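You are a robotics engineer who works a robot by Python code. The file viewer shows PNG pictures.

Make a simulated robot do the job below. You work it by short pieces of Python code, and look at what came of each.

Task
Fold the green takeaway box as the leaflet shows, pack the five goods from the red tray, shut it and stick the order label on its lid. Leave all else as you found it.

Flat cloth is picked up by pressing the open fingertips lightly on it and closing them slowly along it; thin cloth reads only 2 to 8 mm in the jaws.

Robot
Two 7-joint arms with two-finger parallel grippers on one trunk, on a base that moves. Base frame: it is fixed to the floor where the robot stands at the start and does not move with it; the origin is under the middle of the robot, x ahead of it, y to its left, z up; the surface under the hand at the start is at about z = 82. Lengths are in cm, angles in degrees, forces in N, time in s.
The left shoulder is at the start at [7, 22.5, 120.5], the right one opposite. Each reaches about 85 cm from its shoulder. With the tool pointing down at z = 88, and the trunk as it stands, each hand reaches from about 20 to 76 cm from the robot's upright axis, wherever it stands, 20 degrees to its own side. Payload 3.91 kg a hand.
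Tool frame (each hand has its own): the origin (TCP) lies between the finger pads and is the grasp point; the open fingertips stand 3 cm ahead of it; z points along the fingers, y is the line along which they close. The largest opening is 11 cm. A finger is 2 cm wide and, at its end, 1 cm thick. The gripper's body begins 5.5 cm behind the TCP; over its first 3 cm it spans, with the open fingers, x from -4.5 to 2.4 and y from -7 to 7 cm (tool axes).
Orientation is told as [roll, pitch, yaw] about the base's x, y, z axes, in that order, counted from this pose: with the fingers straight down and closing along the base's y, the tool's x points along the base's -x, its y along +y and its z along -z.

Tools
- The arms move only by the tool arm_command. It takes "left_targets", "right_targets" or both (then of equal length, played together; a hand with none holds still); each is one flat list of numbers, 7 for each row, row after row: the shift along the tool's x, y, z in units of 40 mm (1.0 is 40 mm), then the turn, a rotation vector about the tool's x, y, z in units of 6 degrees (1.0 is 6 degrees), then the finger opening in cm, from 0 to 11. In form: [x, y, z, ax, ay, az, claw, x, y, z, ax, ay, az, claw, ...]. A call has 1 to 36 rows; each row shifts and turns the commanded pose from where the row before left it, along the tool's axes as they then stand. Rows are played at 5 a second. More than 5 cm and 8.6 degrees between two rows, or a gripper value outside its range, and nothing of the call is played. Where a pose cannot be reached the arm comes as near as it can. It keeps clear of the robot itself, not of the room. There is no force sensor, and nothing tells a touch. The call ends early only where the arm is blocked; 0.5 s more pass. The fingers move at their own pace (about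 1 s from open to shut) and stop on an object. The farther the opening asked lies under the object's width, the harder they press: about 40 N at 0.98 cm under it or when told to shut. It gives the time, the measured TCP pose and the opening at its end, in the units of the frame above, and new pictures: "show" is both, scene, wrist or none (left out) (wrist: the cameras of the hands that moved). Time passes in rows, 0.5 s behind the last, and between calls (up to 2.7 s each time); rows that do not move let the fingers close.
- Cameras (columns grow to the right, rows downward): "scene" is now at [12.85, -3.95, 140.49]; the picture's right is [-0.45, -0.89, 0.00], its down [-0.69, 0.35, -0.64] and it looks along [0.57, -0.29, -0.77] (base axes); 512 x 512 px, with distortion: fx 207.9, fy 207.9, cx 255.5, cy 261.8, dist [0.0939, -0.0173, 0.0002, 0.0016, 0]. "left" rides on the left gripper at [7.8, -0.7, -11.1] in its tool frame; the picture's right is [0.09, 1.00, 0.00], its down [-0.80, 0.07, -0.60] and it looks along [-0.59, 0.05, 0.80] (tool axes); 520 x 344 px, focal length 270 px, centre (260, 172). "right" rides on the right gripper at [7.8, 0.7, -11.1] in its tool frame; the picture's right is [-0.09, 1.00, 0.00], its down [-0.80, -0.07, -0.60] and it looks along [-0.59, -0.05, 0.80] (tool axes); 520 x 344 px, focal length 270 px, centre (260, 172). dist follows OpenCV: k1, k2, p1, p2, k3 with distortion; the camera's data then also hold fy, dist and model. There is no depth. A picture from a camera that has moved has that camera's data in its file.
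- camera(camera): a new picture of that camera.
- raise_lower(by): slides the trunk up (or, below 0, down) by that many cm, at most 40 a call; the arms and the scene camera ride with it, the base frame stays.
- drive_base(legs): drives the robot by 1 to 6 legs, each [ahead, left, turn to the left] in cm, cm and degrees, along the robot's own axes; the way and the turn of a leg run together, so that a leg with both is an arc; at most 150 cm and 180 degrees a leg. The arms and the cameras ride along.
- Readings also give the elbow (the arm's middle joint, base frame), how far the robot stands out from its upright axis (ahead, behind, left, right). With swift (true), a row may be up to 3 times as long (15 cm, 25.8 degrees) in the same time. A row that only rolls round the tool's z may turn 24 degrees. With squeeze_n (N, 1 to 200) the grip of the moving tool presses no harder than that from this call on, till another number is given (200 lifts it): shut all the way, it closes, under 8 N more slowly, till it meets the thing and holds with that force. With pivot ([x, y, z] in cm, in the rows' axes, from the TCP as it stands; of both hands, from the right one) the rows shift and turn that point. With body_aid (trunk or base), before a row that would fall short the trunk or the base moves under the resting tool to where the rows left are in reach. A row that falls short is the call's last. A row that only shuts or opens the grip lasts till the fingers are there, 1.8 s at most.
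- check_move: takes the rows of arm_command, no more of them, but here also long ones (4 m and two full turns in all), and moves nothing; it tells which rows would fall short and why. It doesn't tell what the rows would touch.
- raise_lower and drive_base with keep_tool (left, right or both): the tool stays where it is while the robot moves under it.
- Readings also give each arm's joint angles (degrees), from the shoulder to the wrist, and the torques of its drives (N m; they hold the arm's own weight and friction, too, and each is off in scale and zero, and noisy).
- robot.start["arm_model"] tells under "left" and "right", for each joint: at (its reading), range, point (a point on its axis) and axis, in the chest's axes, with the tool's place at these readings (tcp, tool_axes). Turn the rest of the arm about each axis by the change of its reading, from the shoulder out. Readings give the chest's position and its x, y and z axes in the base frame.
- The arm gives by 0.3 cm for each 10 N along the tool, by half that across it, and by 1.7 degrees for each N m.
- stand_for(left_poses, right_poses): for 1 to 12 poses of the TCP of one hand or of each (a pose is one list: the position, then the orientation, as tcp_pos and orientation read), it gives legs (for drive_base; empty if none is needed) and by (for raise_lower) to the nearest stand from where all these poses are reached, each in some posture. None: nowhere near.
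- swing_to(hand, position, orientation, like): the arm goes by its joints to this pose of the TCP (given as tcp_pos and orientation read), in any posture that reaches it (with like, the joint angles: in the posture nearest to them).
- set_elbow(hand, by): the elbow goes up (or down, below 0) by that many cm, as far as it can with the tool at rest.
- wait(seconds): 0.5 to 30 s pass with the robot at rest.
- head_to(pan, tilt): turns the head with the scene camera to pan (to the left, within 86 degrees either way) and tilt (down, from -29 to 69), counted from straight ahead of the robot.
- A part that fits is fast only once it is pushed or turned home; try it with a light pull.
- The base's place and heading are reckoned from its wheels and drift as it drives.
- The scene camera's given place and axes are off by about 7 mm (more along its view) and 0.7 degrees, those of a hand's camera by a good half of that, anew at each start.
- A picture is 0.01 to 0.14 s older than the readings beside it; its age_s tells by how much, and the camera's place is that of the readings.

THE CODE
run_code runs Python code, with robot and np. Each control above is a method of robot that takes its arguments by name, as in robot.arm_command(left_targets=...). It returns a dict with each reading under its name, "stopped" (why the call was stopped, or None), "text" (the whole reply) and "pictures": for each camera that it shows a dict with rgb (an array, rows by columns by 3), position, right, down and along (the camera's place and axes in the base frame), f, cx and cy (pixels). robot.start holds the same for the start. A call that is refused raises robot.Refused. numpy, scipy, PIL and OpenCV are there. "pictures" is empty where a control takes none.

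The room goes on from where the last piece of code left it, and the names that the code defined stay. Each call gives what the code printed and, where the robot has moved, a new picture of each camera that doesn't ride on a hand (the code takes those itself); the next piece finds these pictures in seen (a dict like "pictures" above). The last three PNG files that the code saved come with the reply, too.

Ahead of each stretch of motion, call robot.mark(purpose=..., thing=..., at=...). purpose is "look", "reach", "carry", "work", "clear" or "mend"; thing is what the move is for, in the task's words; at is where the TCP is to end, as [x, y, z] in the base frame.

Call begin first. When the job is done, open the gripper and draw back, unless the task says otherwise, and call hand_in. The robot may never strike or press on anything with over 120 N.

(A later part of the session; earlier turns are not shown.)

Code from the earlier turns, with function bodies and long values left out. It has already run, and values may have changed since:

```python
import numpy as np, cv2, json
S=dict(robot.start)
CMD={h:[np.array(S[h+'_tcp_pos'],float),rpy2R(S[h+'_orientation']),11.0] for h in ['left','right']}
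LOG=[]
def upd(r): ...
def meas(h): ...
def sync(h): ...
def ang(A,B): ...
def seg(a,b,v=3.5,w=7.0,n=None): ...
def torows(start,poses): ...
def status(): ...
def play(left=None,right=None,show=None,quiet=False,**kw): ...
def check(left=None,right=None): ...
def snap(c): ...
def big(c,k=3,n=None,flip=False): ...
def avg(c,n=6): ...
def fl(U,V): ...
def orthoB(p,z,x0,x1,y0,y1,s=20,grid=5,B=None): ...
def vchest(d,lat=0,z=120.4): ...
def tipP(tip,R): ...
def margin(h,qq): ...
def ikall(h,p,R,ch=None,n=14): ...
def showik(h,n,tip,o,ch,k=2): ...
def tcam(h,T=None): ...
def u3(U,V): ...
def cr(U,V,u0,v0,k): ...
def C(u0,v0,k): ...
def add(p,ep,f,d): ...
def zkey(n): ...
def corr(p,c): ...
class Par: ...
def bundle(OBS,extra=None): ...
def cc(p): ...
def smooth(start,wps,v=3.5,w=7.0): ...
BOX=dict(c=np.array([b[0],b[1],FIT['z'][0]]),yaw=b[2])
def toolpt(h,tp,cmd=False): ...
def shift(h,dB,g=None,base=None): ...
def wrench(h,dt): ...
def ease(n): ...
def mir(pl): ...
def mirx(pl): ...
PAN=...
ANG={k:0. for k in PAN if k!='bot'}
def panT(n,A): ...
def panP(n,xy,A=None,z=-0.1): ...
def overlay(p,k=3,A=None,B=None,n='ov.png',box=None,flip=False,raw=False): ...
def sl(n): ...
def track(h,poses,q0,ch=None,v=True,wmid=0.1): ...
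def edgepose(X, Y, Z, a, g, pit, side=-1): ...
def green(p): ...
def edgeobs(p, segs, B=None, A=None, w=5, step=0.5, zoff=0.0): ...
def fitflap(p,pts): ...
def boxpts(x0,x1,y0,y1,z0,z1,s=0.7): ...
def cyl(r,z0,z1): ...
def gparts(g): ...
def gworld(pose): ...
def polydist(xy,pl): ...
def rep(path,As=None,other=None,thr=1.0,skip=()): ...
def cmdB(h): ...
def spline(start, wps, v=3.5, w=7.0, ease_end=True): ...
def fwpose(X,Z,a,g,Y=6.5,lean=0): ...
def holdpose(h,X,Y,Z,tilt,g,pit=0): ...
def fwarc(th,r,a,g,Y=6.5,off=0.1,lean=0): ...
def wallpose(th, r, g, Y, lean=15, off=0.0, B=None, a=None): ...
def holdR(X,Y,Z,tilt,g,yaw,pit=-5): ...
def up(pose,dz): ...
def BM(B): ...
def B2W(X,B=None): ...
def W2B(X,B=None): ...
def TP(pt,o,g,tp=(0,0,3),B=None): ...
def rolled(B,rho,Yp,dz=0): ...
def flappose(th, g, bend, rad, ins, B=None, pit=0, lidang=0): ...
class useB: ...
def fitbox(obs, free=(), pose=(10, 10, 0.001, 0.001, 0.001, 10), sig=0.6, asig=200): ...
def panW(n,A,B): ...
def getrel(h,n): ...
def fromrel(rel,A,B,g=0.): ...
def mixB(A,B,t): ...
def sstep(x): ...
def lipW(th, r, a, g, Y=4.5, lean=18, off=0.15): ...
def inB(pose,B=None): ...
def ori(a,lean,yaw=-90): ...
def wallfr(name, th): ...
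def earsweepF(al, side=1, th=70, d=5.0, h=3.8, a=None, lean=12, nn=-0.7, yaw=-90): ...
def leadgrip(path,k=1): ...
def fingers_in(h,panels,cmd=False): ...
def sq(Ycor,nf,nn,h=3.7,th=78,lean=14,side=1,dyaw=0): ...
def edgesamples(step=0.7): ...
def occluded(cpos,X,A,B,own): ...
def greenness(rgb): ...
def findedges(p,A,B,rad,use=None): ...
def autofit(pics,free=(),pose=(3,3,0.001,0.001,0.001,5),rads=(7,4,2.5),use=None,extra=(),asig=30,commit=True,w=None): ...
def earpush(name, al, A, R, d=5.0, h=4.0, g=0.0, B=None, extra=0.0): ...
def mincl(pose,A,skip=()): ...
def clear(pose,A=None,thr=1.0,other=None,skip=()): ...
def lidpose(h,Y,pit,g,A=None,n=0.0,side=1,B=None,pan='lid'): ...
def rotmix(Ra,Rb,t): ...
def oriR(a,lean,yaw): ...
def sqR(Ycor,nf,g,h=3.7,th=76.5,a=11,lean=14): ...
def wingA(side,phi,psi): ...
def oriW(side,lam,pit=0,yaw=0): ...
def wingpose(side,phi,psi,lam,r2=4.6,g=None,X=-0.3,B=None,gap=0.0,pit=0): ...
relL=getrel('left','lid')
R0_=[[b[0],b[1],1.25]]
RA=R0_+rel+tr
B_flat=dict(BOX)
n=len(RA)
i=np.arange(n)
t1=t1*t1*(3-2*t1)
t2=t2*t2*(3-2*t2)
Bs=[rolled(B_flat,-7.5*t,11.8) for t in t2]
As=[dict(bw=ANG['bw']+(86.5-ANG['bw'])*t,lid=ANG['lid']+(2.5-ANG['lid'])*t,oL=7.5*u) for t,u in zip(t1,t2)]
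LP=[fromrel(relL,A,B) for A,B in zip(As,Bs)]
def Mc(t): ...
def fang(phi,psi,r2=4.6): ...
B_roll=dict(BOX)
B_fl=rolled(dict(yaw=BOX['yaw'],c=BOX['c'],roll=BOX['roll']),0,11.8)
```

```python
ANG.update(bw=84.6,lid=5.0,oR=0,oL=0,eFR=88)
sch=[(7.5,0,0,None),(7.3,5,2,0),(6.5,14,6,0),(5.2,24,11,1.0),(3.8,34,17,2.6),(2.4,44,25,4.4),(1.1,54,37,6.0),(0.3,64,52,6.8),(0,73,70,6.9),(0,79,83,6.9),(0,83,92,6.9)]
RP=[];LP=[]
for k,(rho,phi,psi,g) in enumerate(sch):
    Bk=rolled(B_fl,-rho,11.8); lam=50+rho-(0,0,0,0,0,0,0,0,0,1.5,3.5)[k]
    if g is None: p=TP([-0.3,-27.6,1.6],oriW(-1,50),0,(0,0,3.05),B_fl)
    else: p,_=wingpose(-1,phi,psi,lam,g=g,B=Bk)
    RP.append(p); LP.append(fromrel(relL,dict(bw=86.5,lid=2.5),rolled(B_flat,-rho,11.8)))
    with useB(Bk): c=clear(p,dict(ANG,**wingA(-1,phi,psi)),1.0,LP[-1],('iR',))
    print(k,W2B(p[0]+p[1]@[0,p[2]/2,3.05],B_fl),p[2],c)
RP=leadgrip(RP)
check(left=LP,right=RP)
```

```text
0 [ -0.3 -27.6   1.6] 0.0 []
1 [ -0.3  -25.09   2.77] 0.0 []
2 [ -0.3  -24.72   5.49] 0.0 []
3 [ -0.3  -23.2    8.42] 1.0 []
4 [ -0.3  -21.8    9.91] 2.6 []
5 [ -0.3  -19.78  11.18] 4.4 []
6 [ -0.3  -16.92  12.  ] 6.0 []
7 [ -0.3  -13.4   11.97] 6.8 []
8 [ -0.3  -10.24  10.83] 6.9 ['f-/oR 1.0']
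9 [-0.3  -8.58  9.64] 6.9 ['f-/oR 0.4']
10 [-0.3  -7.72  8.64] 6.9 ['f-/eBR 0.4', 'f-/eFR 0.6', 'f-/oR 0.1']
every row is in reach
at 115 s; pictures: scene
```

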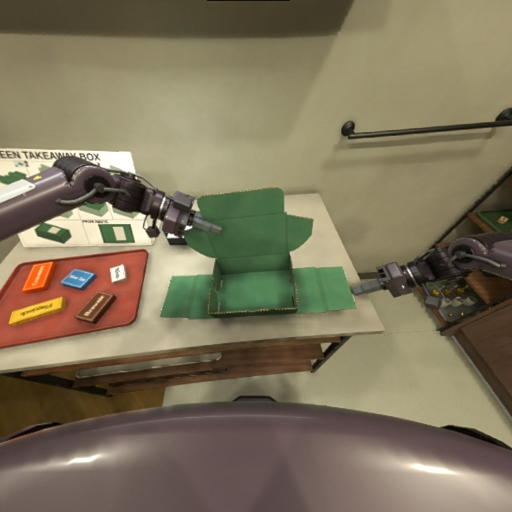

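```python
robot.mark(purpose='work',thing='right side wall of the green takeaway box (fold up)',at=[float(x) for x in RP[-1][0]])
play(left=LP,right=RP)
BOX.update(B_fl); ANG.update(wingA(-1,83,92))
PS26=avg('scene',6); PR31=avg('right',4); PL34=avg('left',3)
autofit([PS26],free=['bw','lid'],asig=3,pose=(2,2,0.1,1,0.5,3),use=[n for n in PAN if n not in('oR','sR','iR')])
overlay(PS26,k=7,box=(150,160,370,350),n='ov_s.png'); overlay(PR31,k=3,flip=True,n='ov_r.png'); overlay(PL34,k=3,flip=True,n='ov_l.png')
```

```text
left [ 52.87 -23.43 103.22] [  -2.8  -55.1 -113.4] gap 0.24 err [ 0.08 -0.01  0.16] 0.1 q [87.7, 51.8, -87.5, 91.6, -49.1, 38.3, 55.6]
right [ 35.68 -39.48  90.53] [ 47.   -0.3 -25.5] gap 6.96 err [ 0.18 -0.29  0.04] 0.6 q [85.9, 62.1, -105.1, 106.4, -38.4, 26.4, 138.8]
shift [-0.    0.45 -0.02  0.33  0.05 -0.22] sd [0.11 0.07 0.09 0.24 0.43 0.34] {'bw': (82.3, 1.3), 'lid': (7.3, 1.5)} med res 0.15 {'s:dL': 13, 's:dR': 28, 's:bot': 5, 's:eBL': 1, 's:fw': 5, 's:bw': 9, 's:eFR': 2, 's:oL': 20, 's:eFL': 3, 's:sL': 2, 's:lid': 4, 's:iL': 38, 's:tuck': 41}
at 118 s; pictures: scene, ov_s.png, ov_r.png, ov_l.png
```

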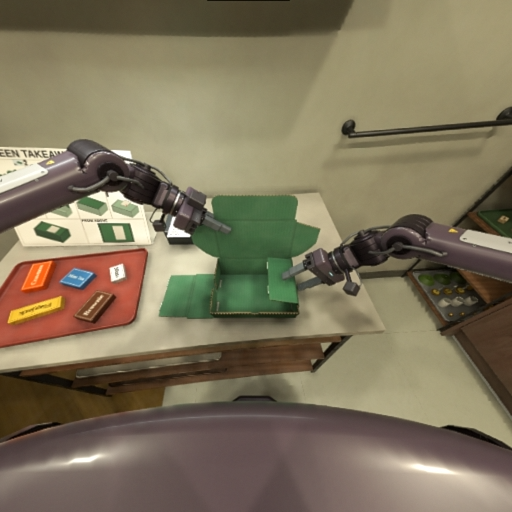

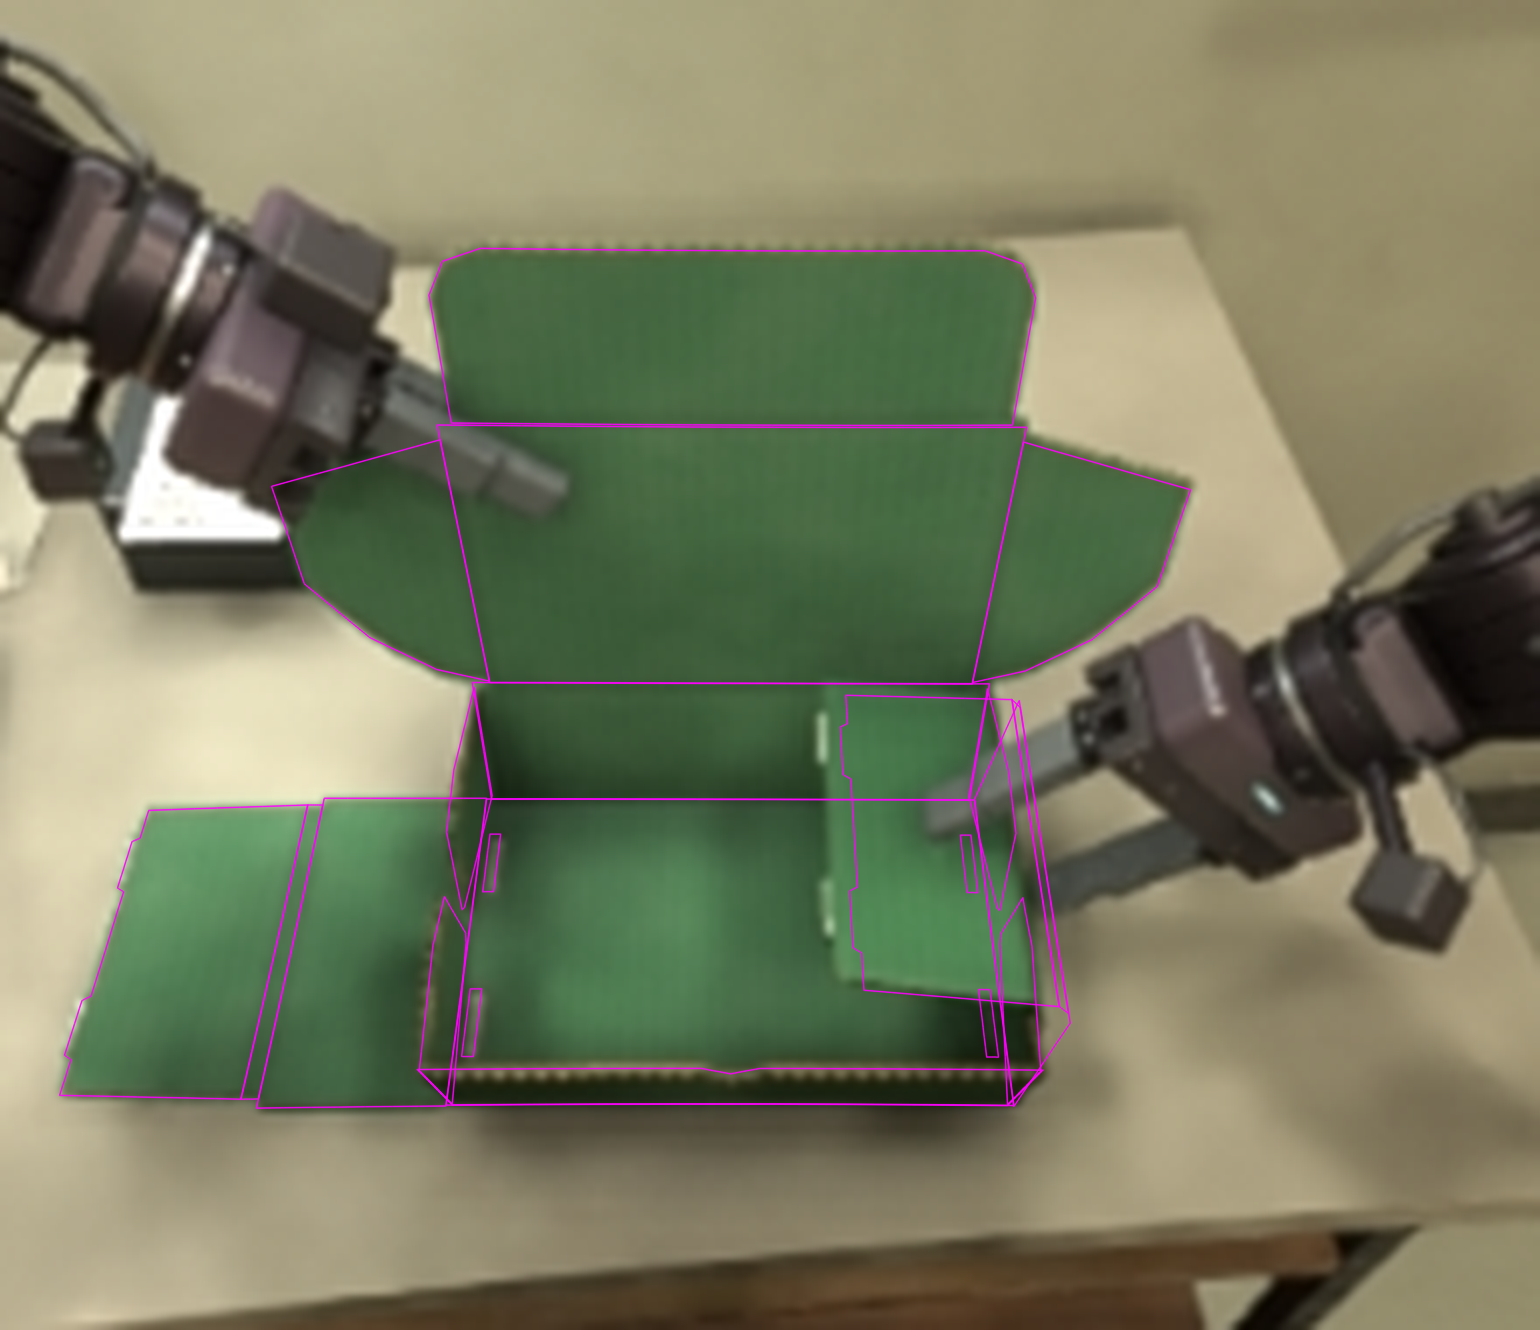

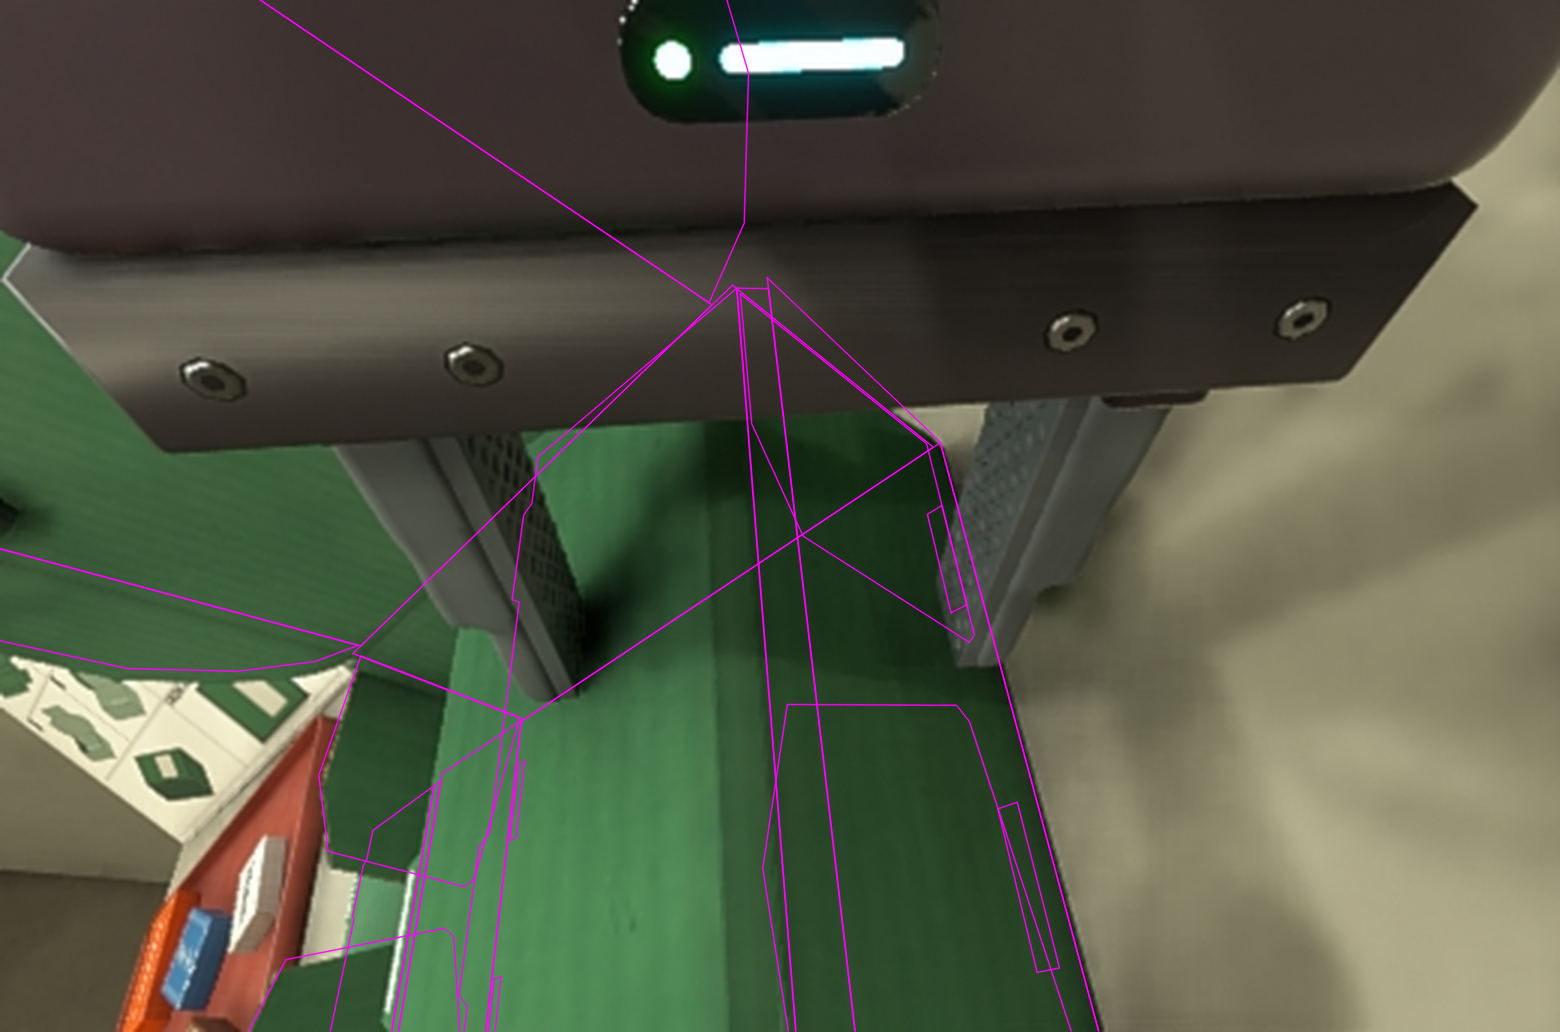

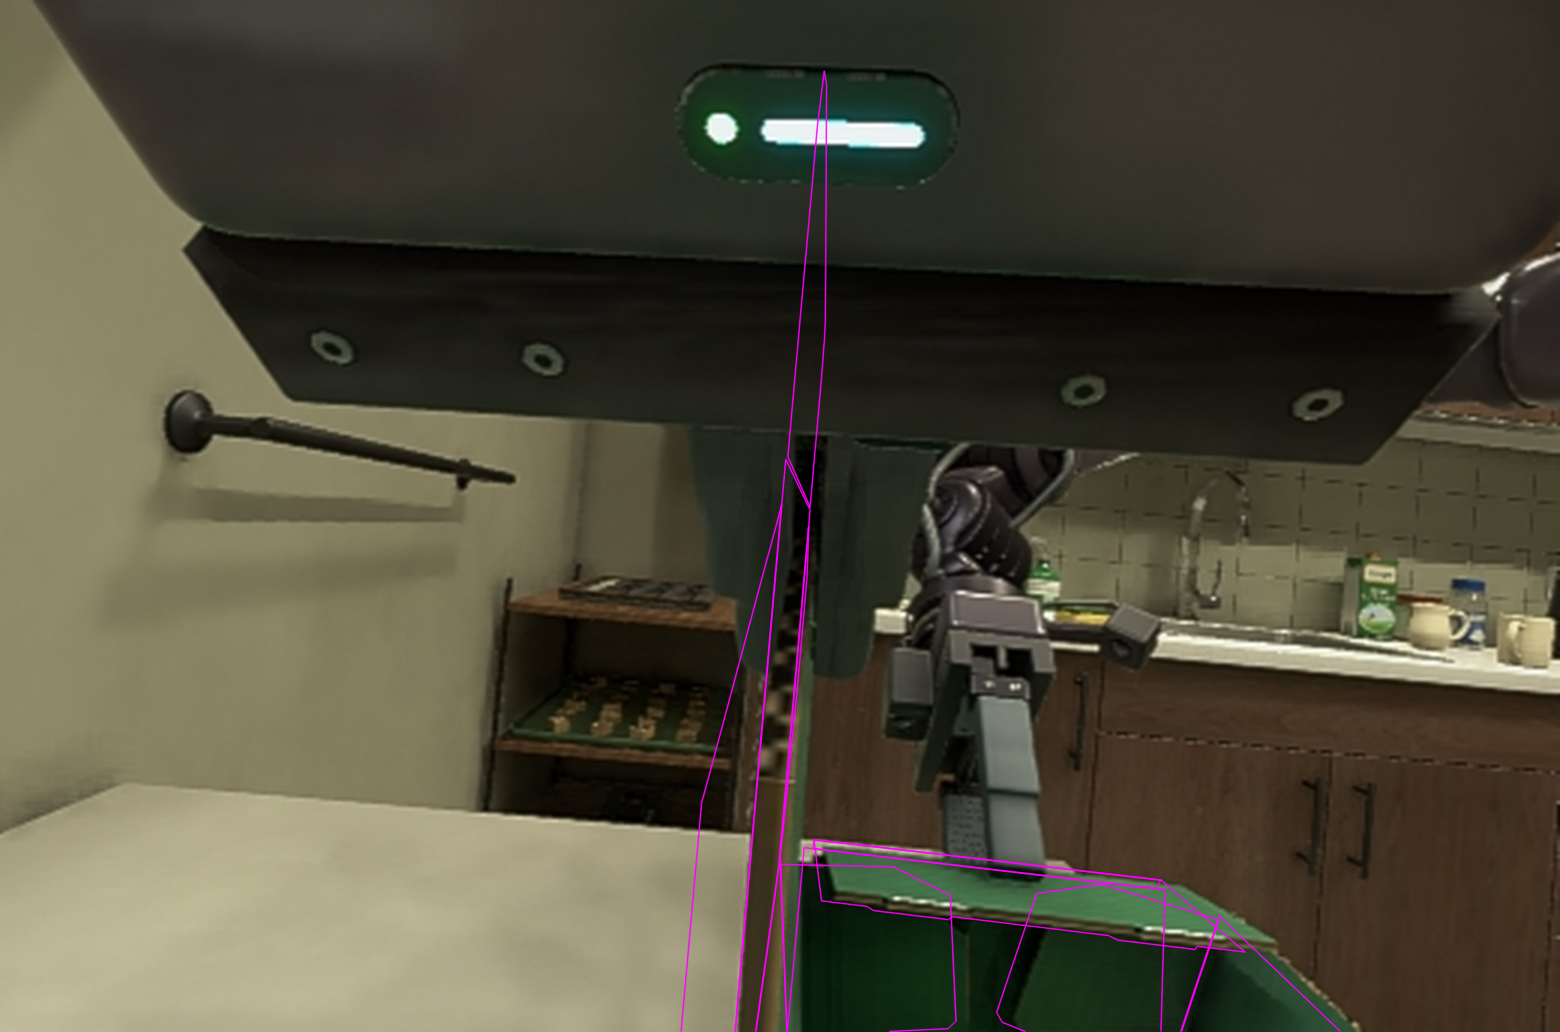

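```python
ANG.update(bw=84.8,lid=4.6); BOX.update(roll=0.,pitch=0.); BOX['c'][2]=82.25
c=C(150,160,7)
ex=[(PS26,'iR',(-7.06,-27.7),c(838,979)),(PS26,'iR',(5.4,-27.92),c(820,712)),(PS26,'iR',(2.7,-27.92),c(821,764)),(PS26,'iR',(-2.7,-27.92),c(826,880)),(PS26,'iR',(-5.4,-27.92),c(829,936)),
(PR31,'iR',(-2.7,-27.92),fl(409,873)),(PR31,'iR',(-5.4,-27.92),fl(385,1010)),(PS26,'iR',(-7.35,-20.25),c(1030,1000)),
(PL34,'iR',(7.06,-27.7),fl(833,895)),(PL34,'iR',(-7.06,-27.7),fl(1275,945)),(PL34,'iR',(7.35,-20.25),fl(822,853))]
autofit([PS26],free=['oR','sR','iR'],asig=15,pose=(1,1,0.05,0.2,0.2,2),use=[n for n in PAN if n not in('oR','sR','iR')],extra=ex)
overlay(PS26,k=7,box=(150,160,370,350),n='ov_s.png'); overlay(PR31,k=3,flip=True,n='ov_r.png'); overlay(PL34,k=6,flip=True,n='ov_l.png',box=(40,0,280,120))
fingers_in('right',['iR','oR']); fingers_in('left',['lid'])
```

```text
shift [-0.09  0.01  0.08  0.12  0.29 -0.22] sd [0.07 0.06 0.07 0.18 0.35 0.25] {'oR': (89.9, 0.9), 'sR': (62.0, 16.3), 'iR': (16.5, 16.8)} med res 0.32 {'s:dL': 12, 's:dR': 27, 's:bot': 5, 's:fw': 5, 's:bw': 9, 's:eFR': 1, 's:oL': 20, 's:eFL': 3, 's:sL': 2, 's:lid': 4, 's:iL': 37, 's:tuck': 44}
iR f+ [array([  1.09, -23.2 ,  -0.14]), array([ -0.91, -23.17,  -0.12])]
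iR f- [array([  1.19, -17.52,   3.89]), array([ -0.81, -17.5 ,   3.91])]
oR f+ [array([  1.09, -20.59,   3.49]), array([ -0.91, -20.57,   3.47])]
oR f- [array([  1.19, -15.52,  -1.27]), array([ -0.81, -15.5 ,  -1.29])]
lid f+ [array([27.83,  5.98, -0.06]), array([26.19,  7.12, -0.04])]
lid f- [array([27.84,  5.98,  0.18]), array([26.19,  7.12,  0.2 ])]
at 118 s; pictures: ov_s.png, ov_r.png, ov_l.png
```

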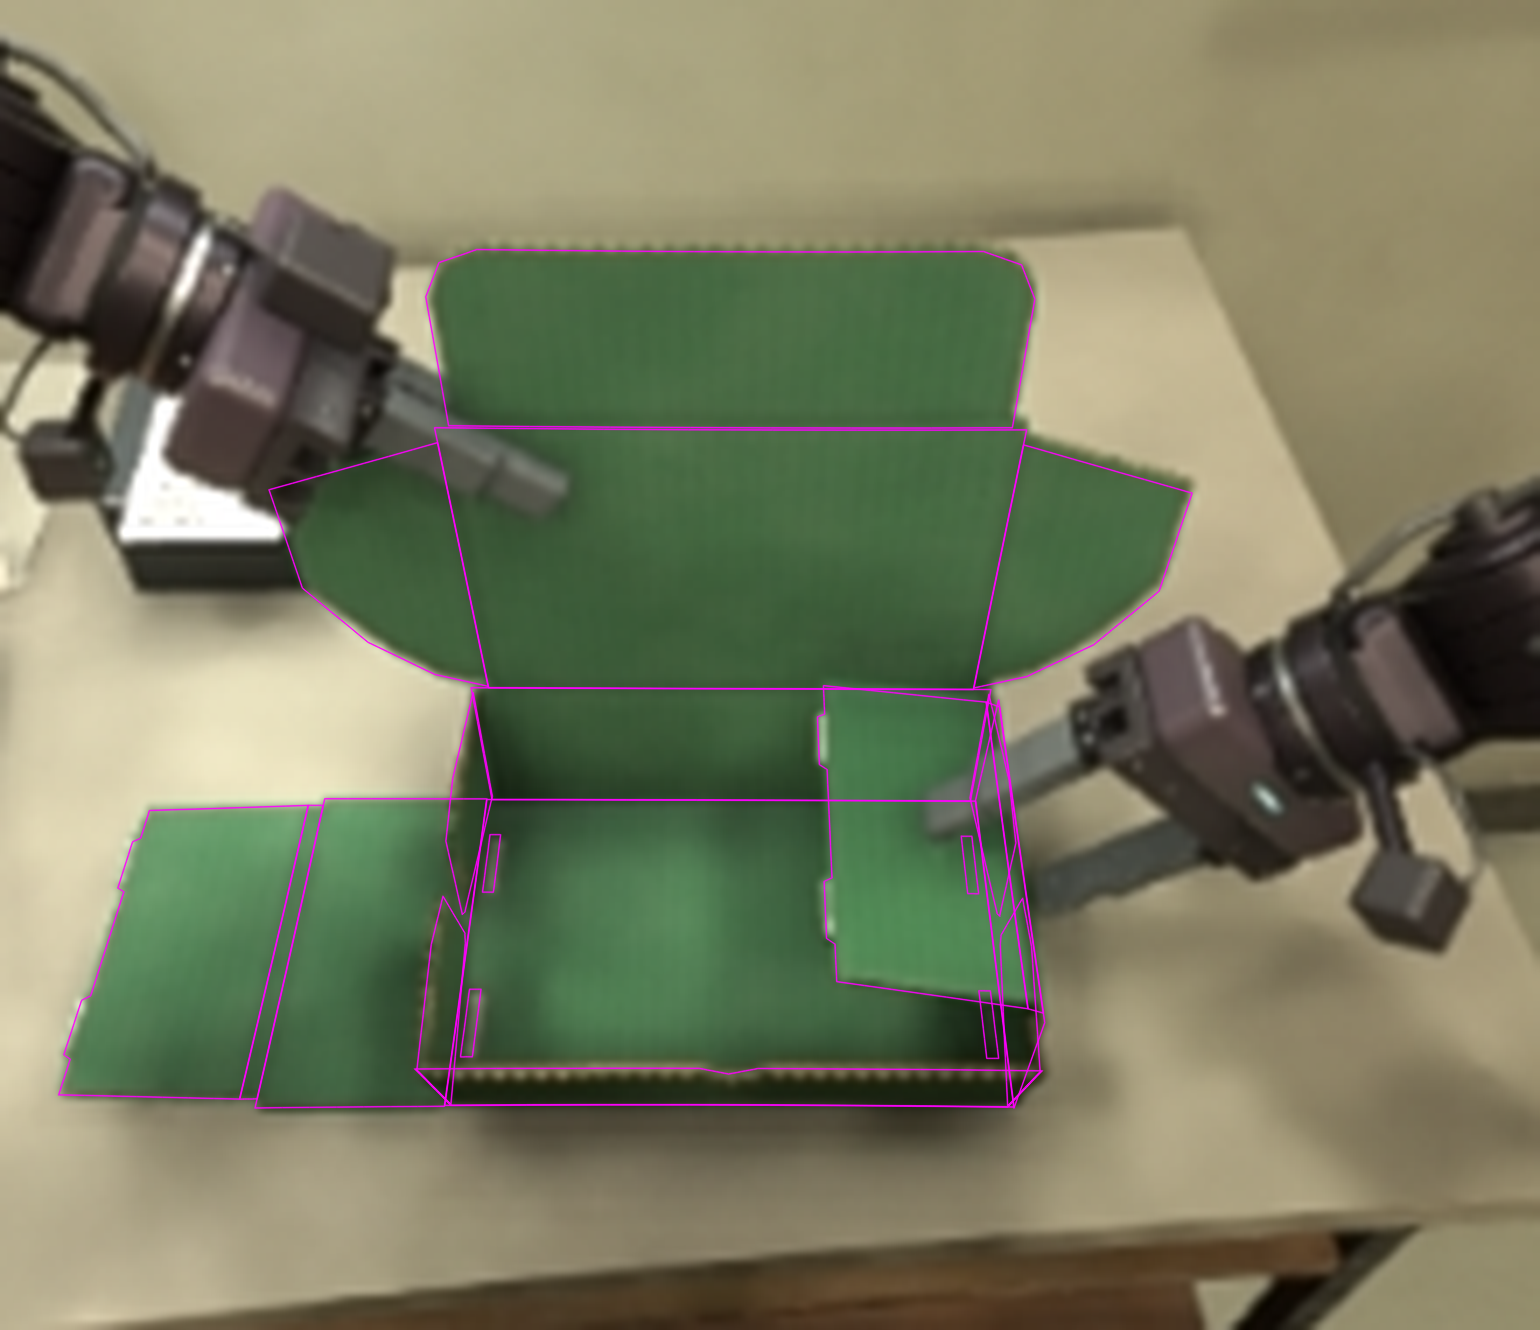

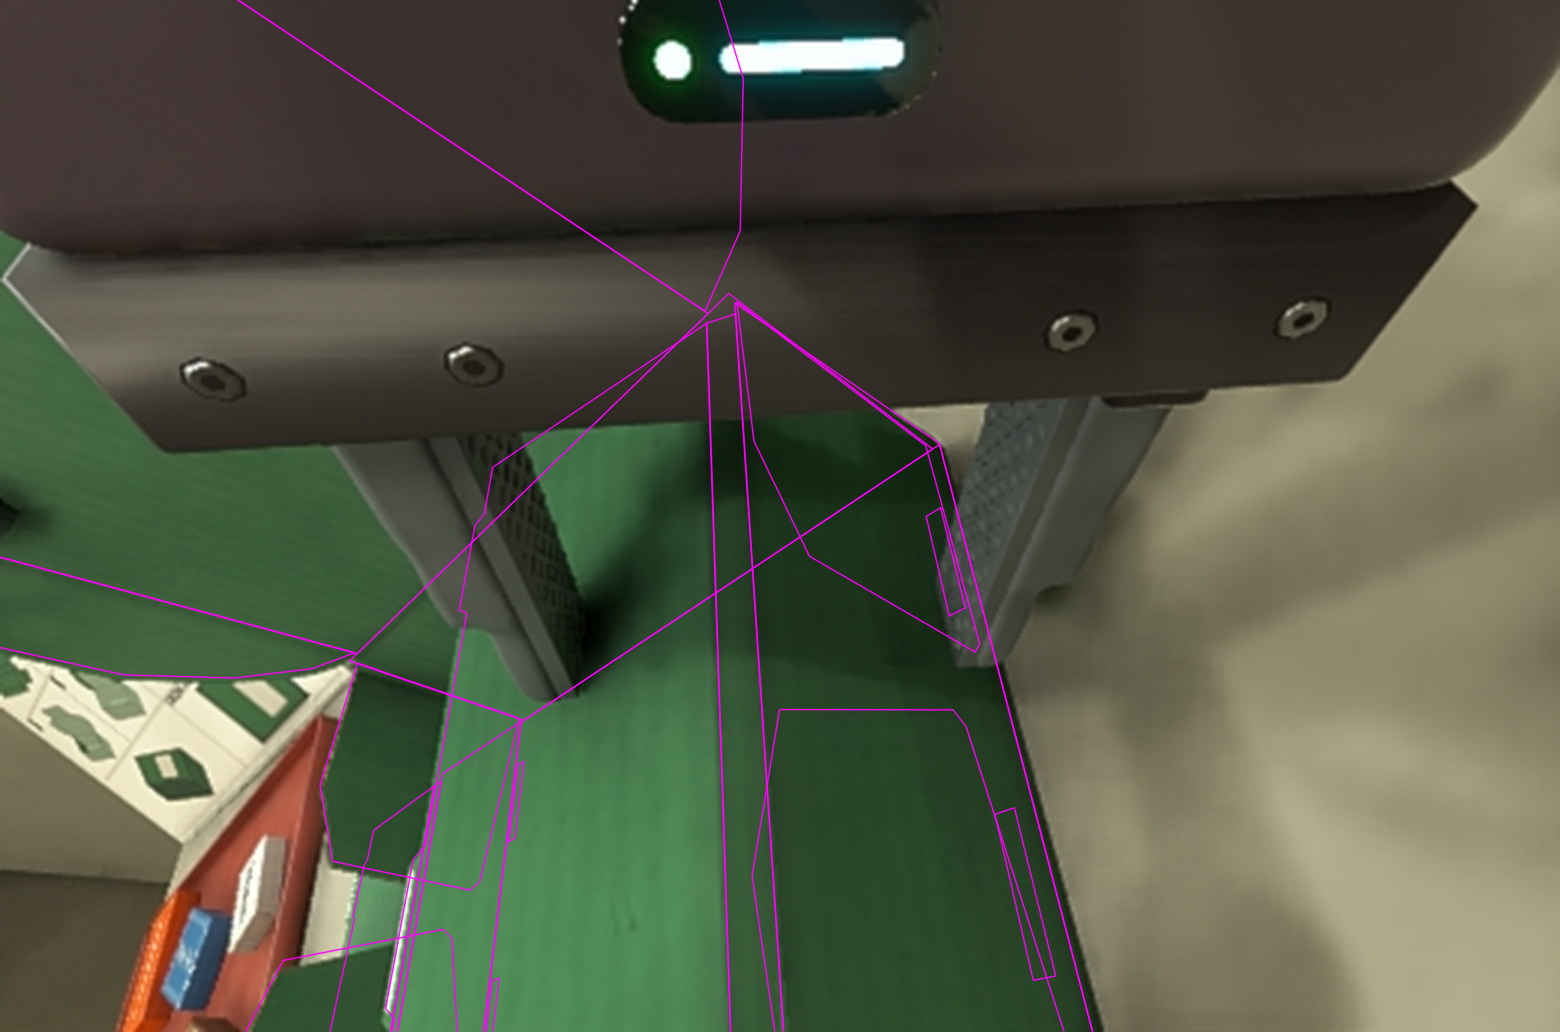

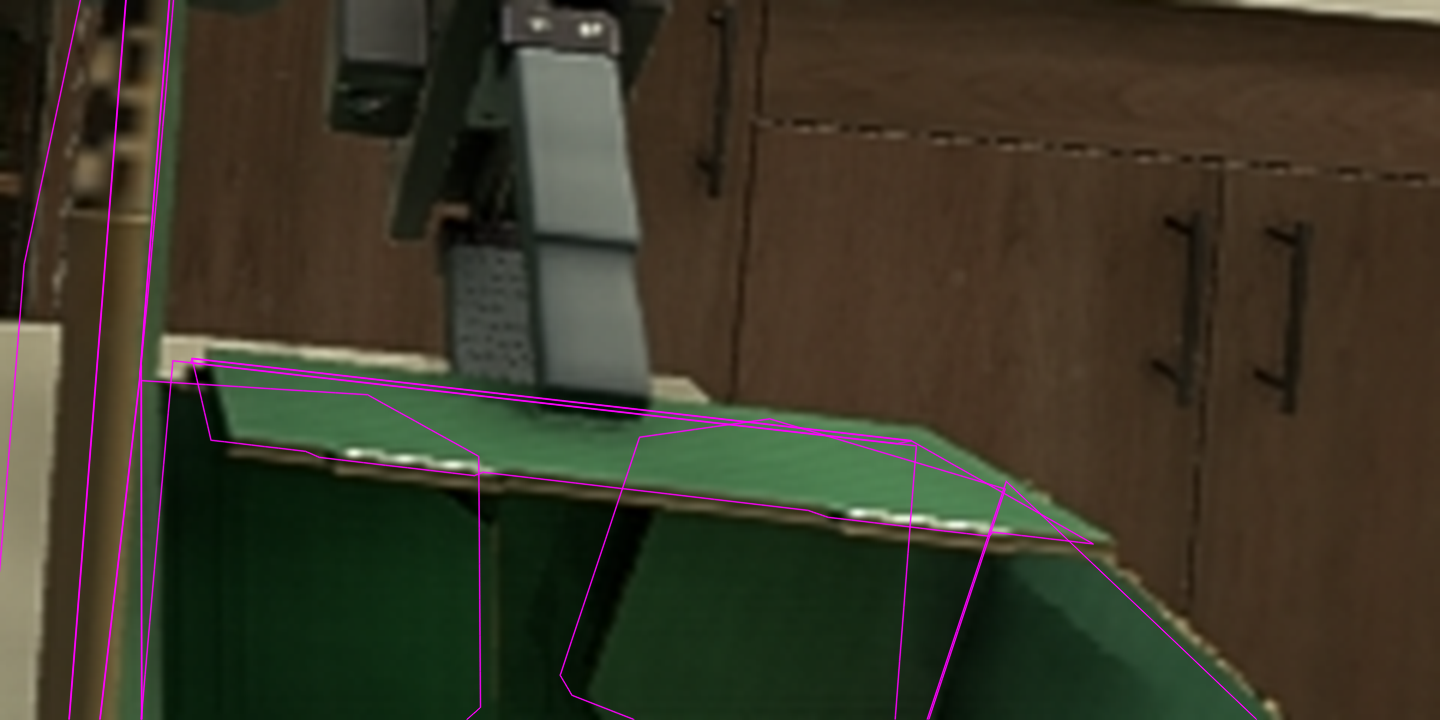

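```python
BOX.update(roll=0.,pitch=0.); BOX['c'][2]=82.25
RP=[];As=[]
for psi,lam,r2 in [(93,41,3.3),(107,34,3.7),(121,27,4.1),(135,20,4.4),(148,14,4.7),(159,9,4.9)]:
    p,h1=wingpose(-1,90,psi,lam,r2=r2,gap=0.15); RP.append(p); As.append(wingA(-1,90,psi))
    print(psi,W2B(p[0]+p[1]@[0,p[2]/2,3.05]),round(p[2],2),h1,clear(p,dict(ANG,**As[-1]),1.5,CMD['left'],('iR','oR','sR','eBR','eFR')))
check(right=RP)
```

```text
93 [-0.3  -7.98  8.07] 5.4 4.623153585415036 []
107 [-0.3  -7.66  7.09] 5.3 4.2220200058802355 []
121 [-0.3  -7.61  5.97] 4.98 3.8113803349164677 []
135 [-0.3  -7.95  4.88] 4.36 3.487009320788964 []
148 [-0.3  -8.53  3.91] 3.62 3.1324103276896835 []
159 [-0.3  -9.24  3.23] 2.84 2.8899897269988344 []
every row is in reach
at 118 s; pictures: scene
```

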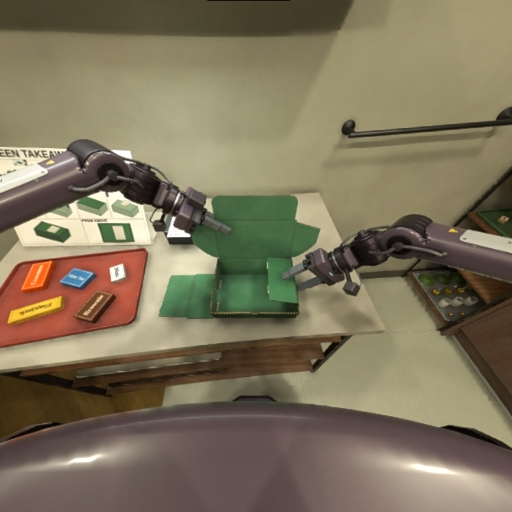

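```python
robot.mark(purpose='work',thing='right inner wall of the green takeaway box (roll down)',at=[float(x) for x in RP[-1][0]])
r=play(right=RP); print(r['text'][:60], r['stopped'])
ANG.update(As[-1])
PS27=avg('scene',6); PR32=avg('right',4); PL35=avg('left',3)
overlay(PS27,k=10,box=(200,230,340,335),n='ov_s.png'); overlay(PR32,k=3,flip=True,n='ov_r.png'); overlay(PL35,k=6,flip=True,n='ov_l.png',box=(40,0,280,120))
fingers_in('right',['iR','oR'])
```

```text
STOPPED stopped in row 6 (right hand): the arm was blocked; the commanded pose is now the measured one
clock: 119.7
left_tcp_pos: [53.19, -23.31, 103.16]
left_orientation: [-1.6, -55.2, -114.3]
left_finger_gap: 0.24
left_joint angles: [87.5, 51.8, -87.9, 91.2, -48.7, 38.3, 54.7]
left_joint torques: [13.35, -2.91, 9.74, 1.76, 0.98, 0.56, 0.13]
left_elbow: [44.2, 20.47, 120.03]
right_tcp_pos: [36.65, -37.89, 92.16]
right_orientation: [19.1, -1.0, -26.0]
right_finger_gap: 3.37
right_joint angles: [96.3, 46.1, -104.3, 108.2, -61.9, 9.0, 153.0]
right_joint torques: [12.09, -4.15, 5.84, 0.59, 2.63, -0.25, -0.08]
right_elbow: [7.38, -58.98, 122.45]
right joints allow a turn about the tool's z of: [20.0, -340.0]
trunk travel left (down, up): [-70.2, 23.8]
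robot x, y, heading: [-0.0, -7.72, -25.9]
stands out: [60.1, 26.5, 51.6, 50.0]
chest position: [0.37, -8.02, 120.55]
chest axes: [[0.898, -0.4399, -0.0025], [0.4399, 0.8981, 0.0005], [0.002, -0.0015, 1.0]]
head pan, tilt: [0.0, 51.9]
stopped in row 6 (right hand): the arm was blocked; the commanded pose is now the measured one
left [ 53.19 -23.31 103.16] [  -1.6  -55.2 -114.3] gap 0.24 err [0.4  0.11 0.1 ] 0.6 q [87.5, 51.8, -87.9, 91.2, -48.7, 38.3, 54.7]
right [ 36.65 -37.89  92.16] [ 19.1  -1.  -26. ] gap 3.37 err [ 0.6  -0.27  3.89] 10.1 q [96.3, 46.1, -104.3, 108.2, -61.9, 9.0, 153.0]
clock: 119.7
left_tcp_pos: [53.19, -23.31, 103.16]
left_orie stopped in row 6 (right hand): the arm was blocked; the commanded pose is now the measured one
iR f+ [array([  1.39, -21.34,  -2.36]), array([ -0.61, -21.37,  -2.35])]
iR f- [array([  1.41, -21.23,   1.01]), array([ -0.58, -21.26,   1.02])]
oR f+ [array([  1.39, -19.5 ,   3.29]), array([ -0.61, -19.46,   3.29])]
oR f- [array([  1.41, -18.39,   0.11]), array([ -0.58, -18.36,   0.11])]
at 120 s; pictures: scene, ov_s.png, ov_r.png, ov_l.png
```

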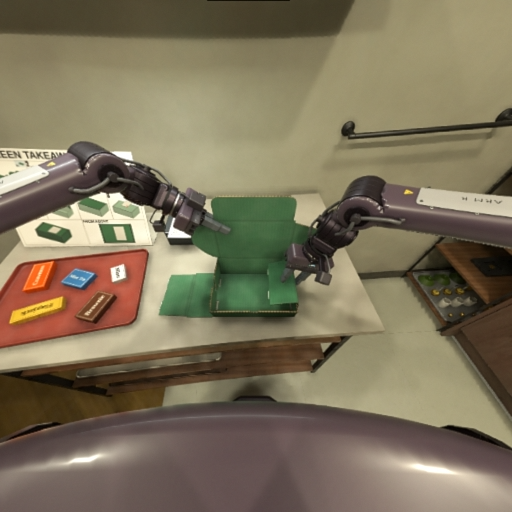

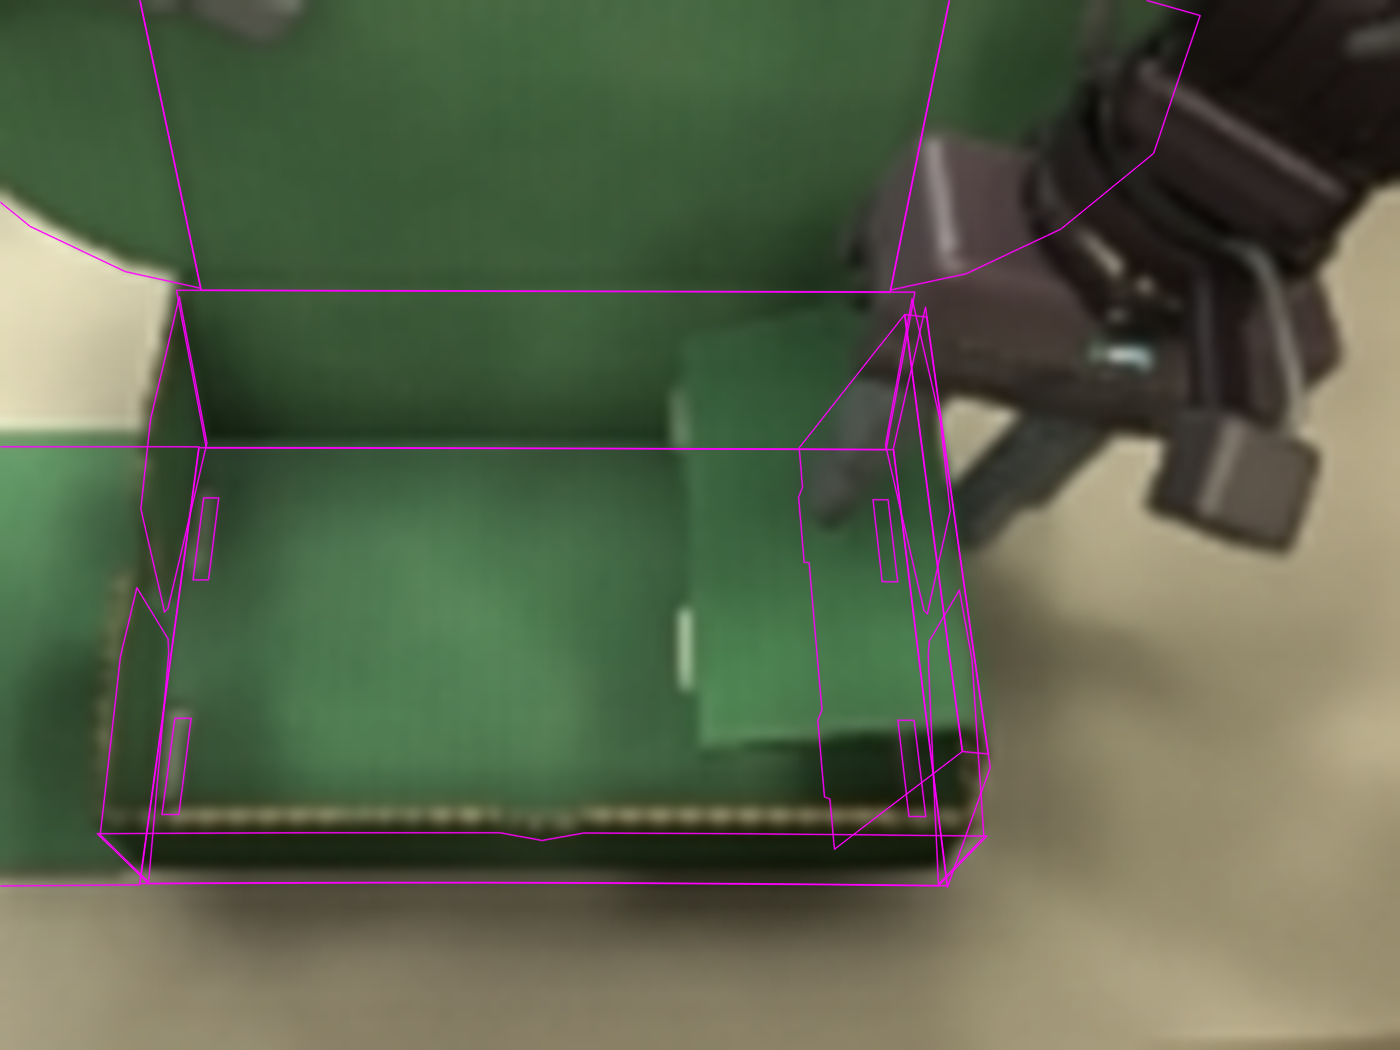

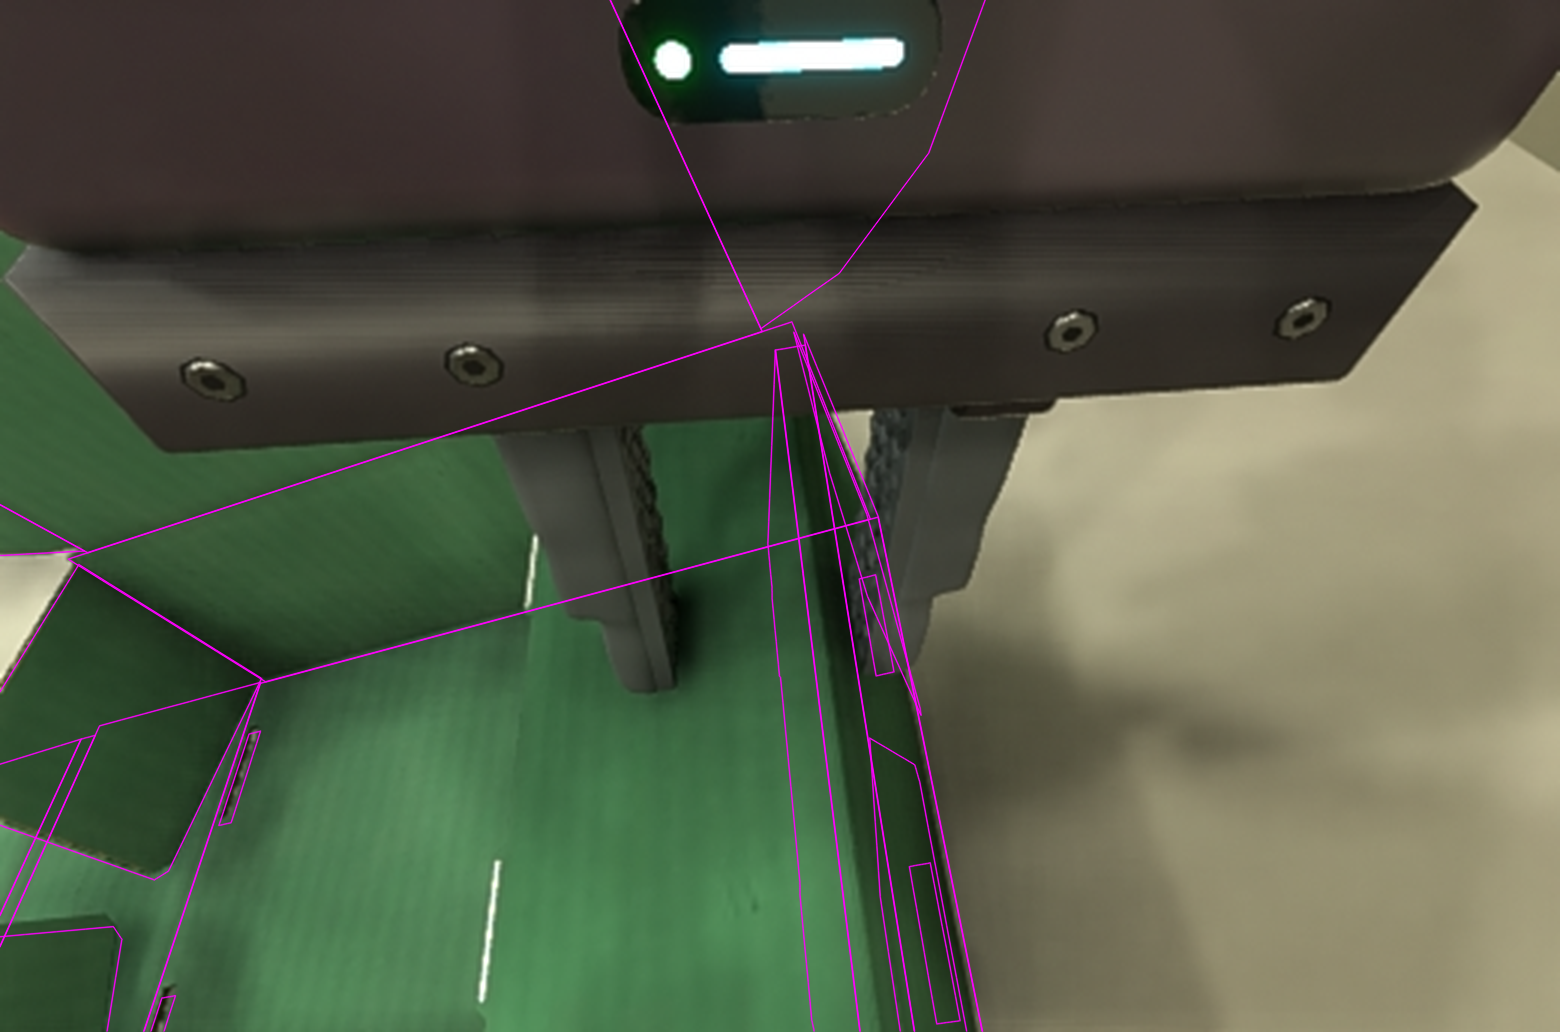

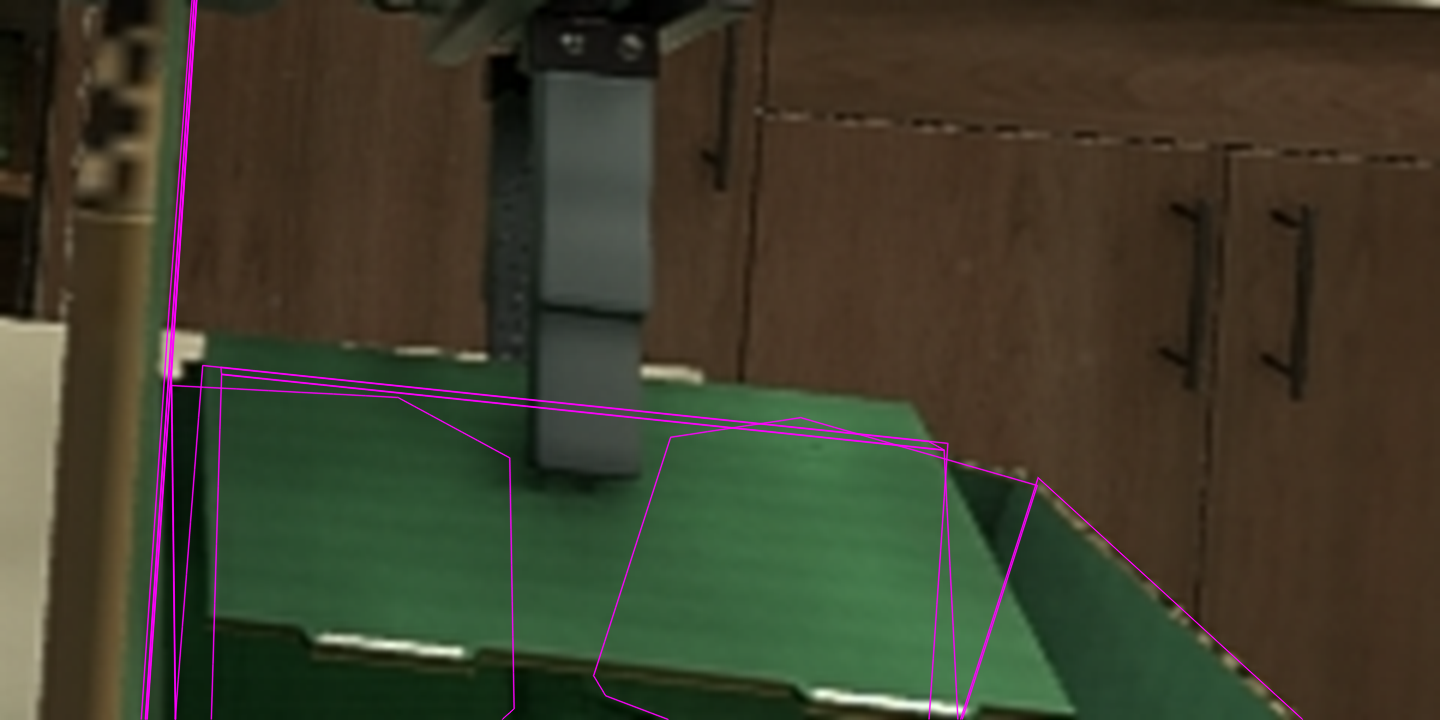

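```python
sync('right'); print(CMD['right'][2])
def fl6(U,V): return [40+240-0.5-(U+.5)/6+0.0, 120-0.5-(V+.5)/6]
c=C(200,230,10)
ANG.update(oR=90,sR=10,iR=100)
ex=[(PS27,'iR',(-7.06,-27.7),c(700,745)),(PS27,'iR',(7.06,-27.7),c(685,345)),(PS27,'iR',(-2.7,-27.9),c(685,608)),(PS27,'iR',(-5.4,-27.9),c(686,690)),(PS27,'iR',(-7.35,-20.25),c(975,725)),
(PR32,'iR',(-2.7,-27.9),fl(498,861)),(PR32,'iR',(-5.4,-27.9),fl(481,1002)),(PR32,'iR',(5.4,-27.9),fl(536,535)),(PR32,'iR',(2.7,-27.9),fl(527,612)),
(PL35,'iR',(7.06,-27.7),fl6(210,620)),(PL35,'iR',(-7.06,-27.7),fl6(1075,712)),(PL35,'iR',(7.35,-20.25),fl6(207,340)),(PL35,'iR',(-7.35,-20.25),fl6(912,404)),
(PL35,'fw',(-15.24,-11.5),fl6(1030,474)),(PR32,'bot',(5.61,11.15),fl(255,733)),(PR32,'bot',(2.46,11.15),fl(228,822)),(PS27,'fw',(-15.24,0),c(540,815))]
autofit([PS27],free=['oR','sR','iR','fw','bw','lid'],asig=15,pose=(1,1,0.05,0.2,0.2,2),use=[n for n in PAN if n not in('oR','sR','iR')],extra=ex[:-1])
overlay(PS27,k=10,box=(200,230,340,335),n='ov_s.png'); overlay(PR32,k=3,flip=True,n='ov_r.png'); overlay(PL35,k=6,flip=True,n='ov_l.png',box=(40,0,280,120))
fingers_in('right',['iR','oR']); fingers_in('left',['lid'])
for l in LOG[-3:]: print(l['right_joint torques'],l['left_joint torques'])
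```

```text
2.840000000000174
shift [0.33 0.17 0.02 0.01 0.51 0.09] sd [0.04 0.06 0.04 0.11 0.25 0.18] {'oR': (90.5, 1.1), 'sR': (6.4, 11.4), 'iR': (98.4, 10.5), 'fw': (75.3, 0.7), 'bw': (82.1, 1.4), 'lid': (9.0, 1.8)} med res 0.32 {'s:dL': 12, 's:dR': 7, 's:bot': 6, 's:eBL': 2, 's:fw': 8, 's:bw': 7, 's:eFR': 2, 's:oL': 20, 's:eFL': 6, 's:sL': 2, 's:lid': 5, 's:iL': 40, 's:tuck': 42}
iR f+ [array([  0.98, -23.32,  -0.05]), array([ -1.02, -23.33,   0.  ])]
iR f- [array([  1.01, -20.53,   1.85]), array([ -0.99, -20.55,   1.9 ])]
oR f+ [array([  0.98, -19.51,   3.06]), array([ -1.02, -19.46,   3.06])]
oR f- [array([  1.01, -18.38,  -0.12]), array([ -0.99, -18.33,  -0.12])]
lid f+ [array([27.92,  6.01,  0.09]), array([26.28,  7.15,  0.13])]
lid f- [array([27.93,  6.  ,  0.33]), array([26.28,  7.14,  0.37])]
[13.94, 2.74, 8.54, 0.13, 0.69, 0.36, 0.0] [14.48, -0.17, 9.99, -0.32, 0.8, 0.39, -0.11]
[12.83, -1.41, 7.49, 1.79, 1.26, -0.05, -0.03] [14.61, -2.85, 10.08, 0.5, 1.16, 0.57, -0.03]
[12.09, -4.15, 5.84, 0.59, 2.63, -0.25, -0.08] [13.35, -2.91, 9.74, 1.76, 0.98, 0.56, 0.13]
at 120 s; pictures: ov_s.png, ov_r.png, ov_l.png
```

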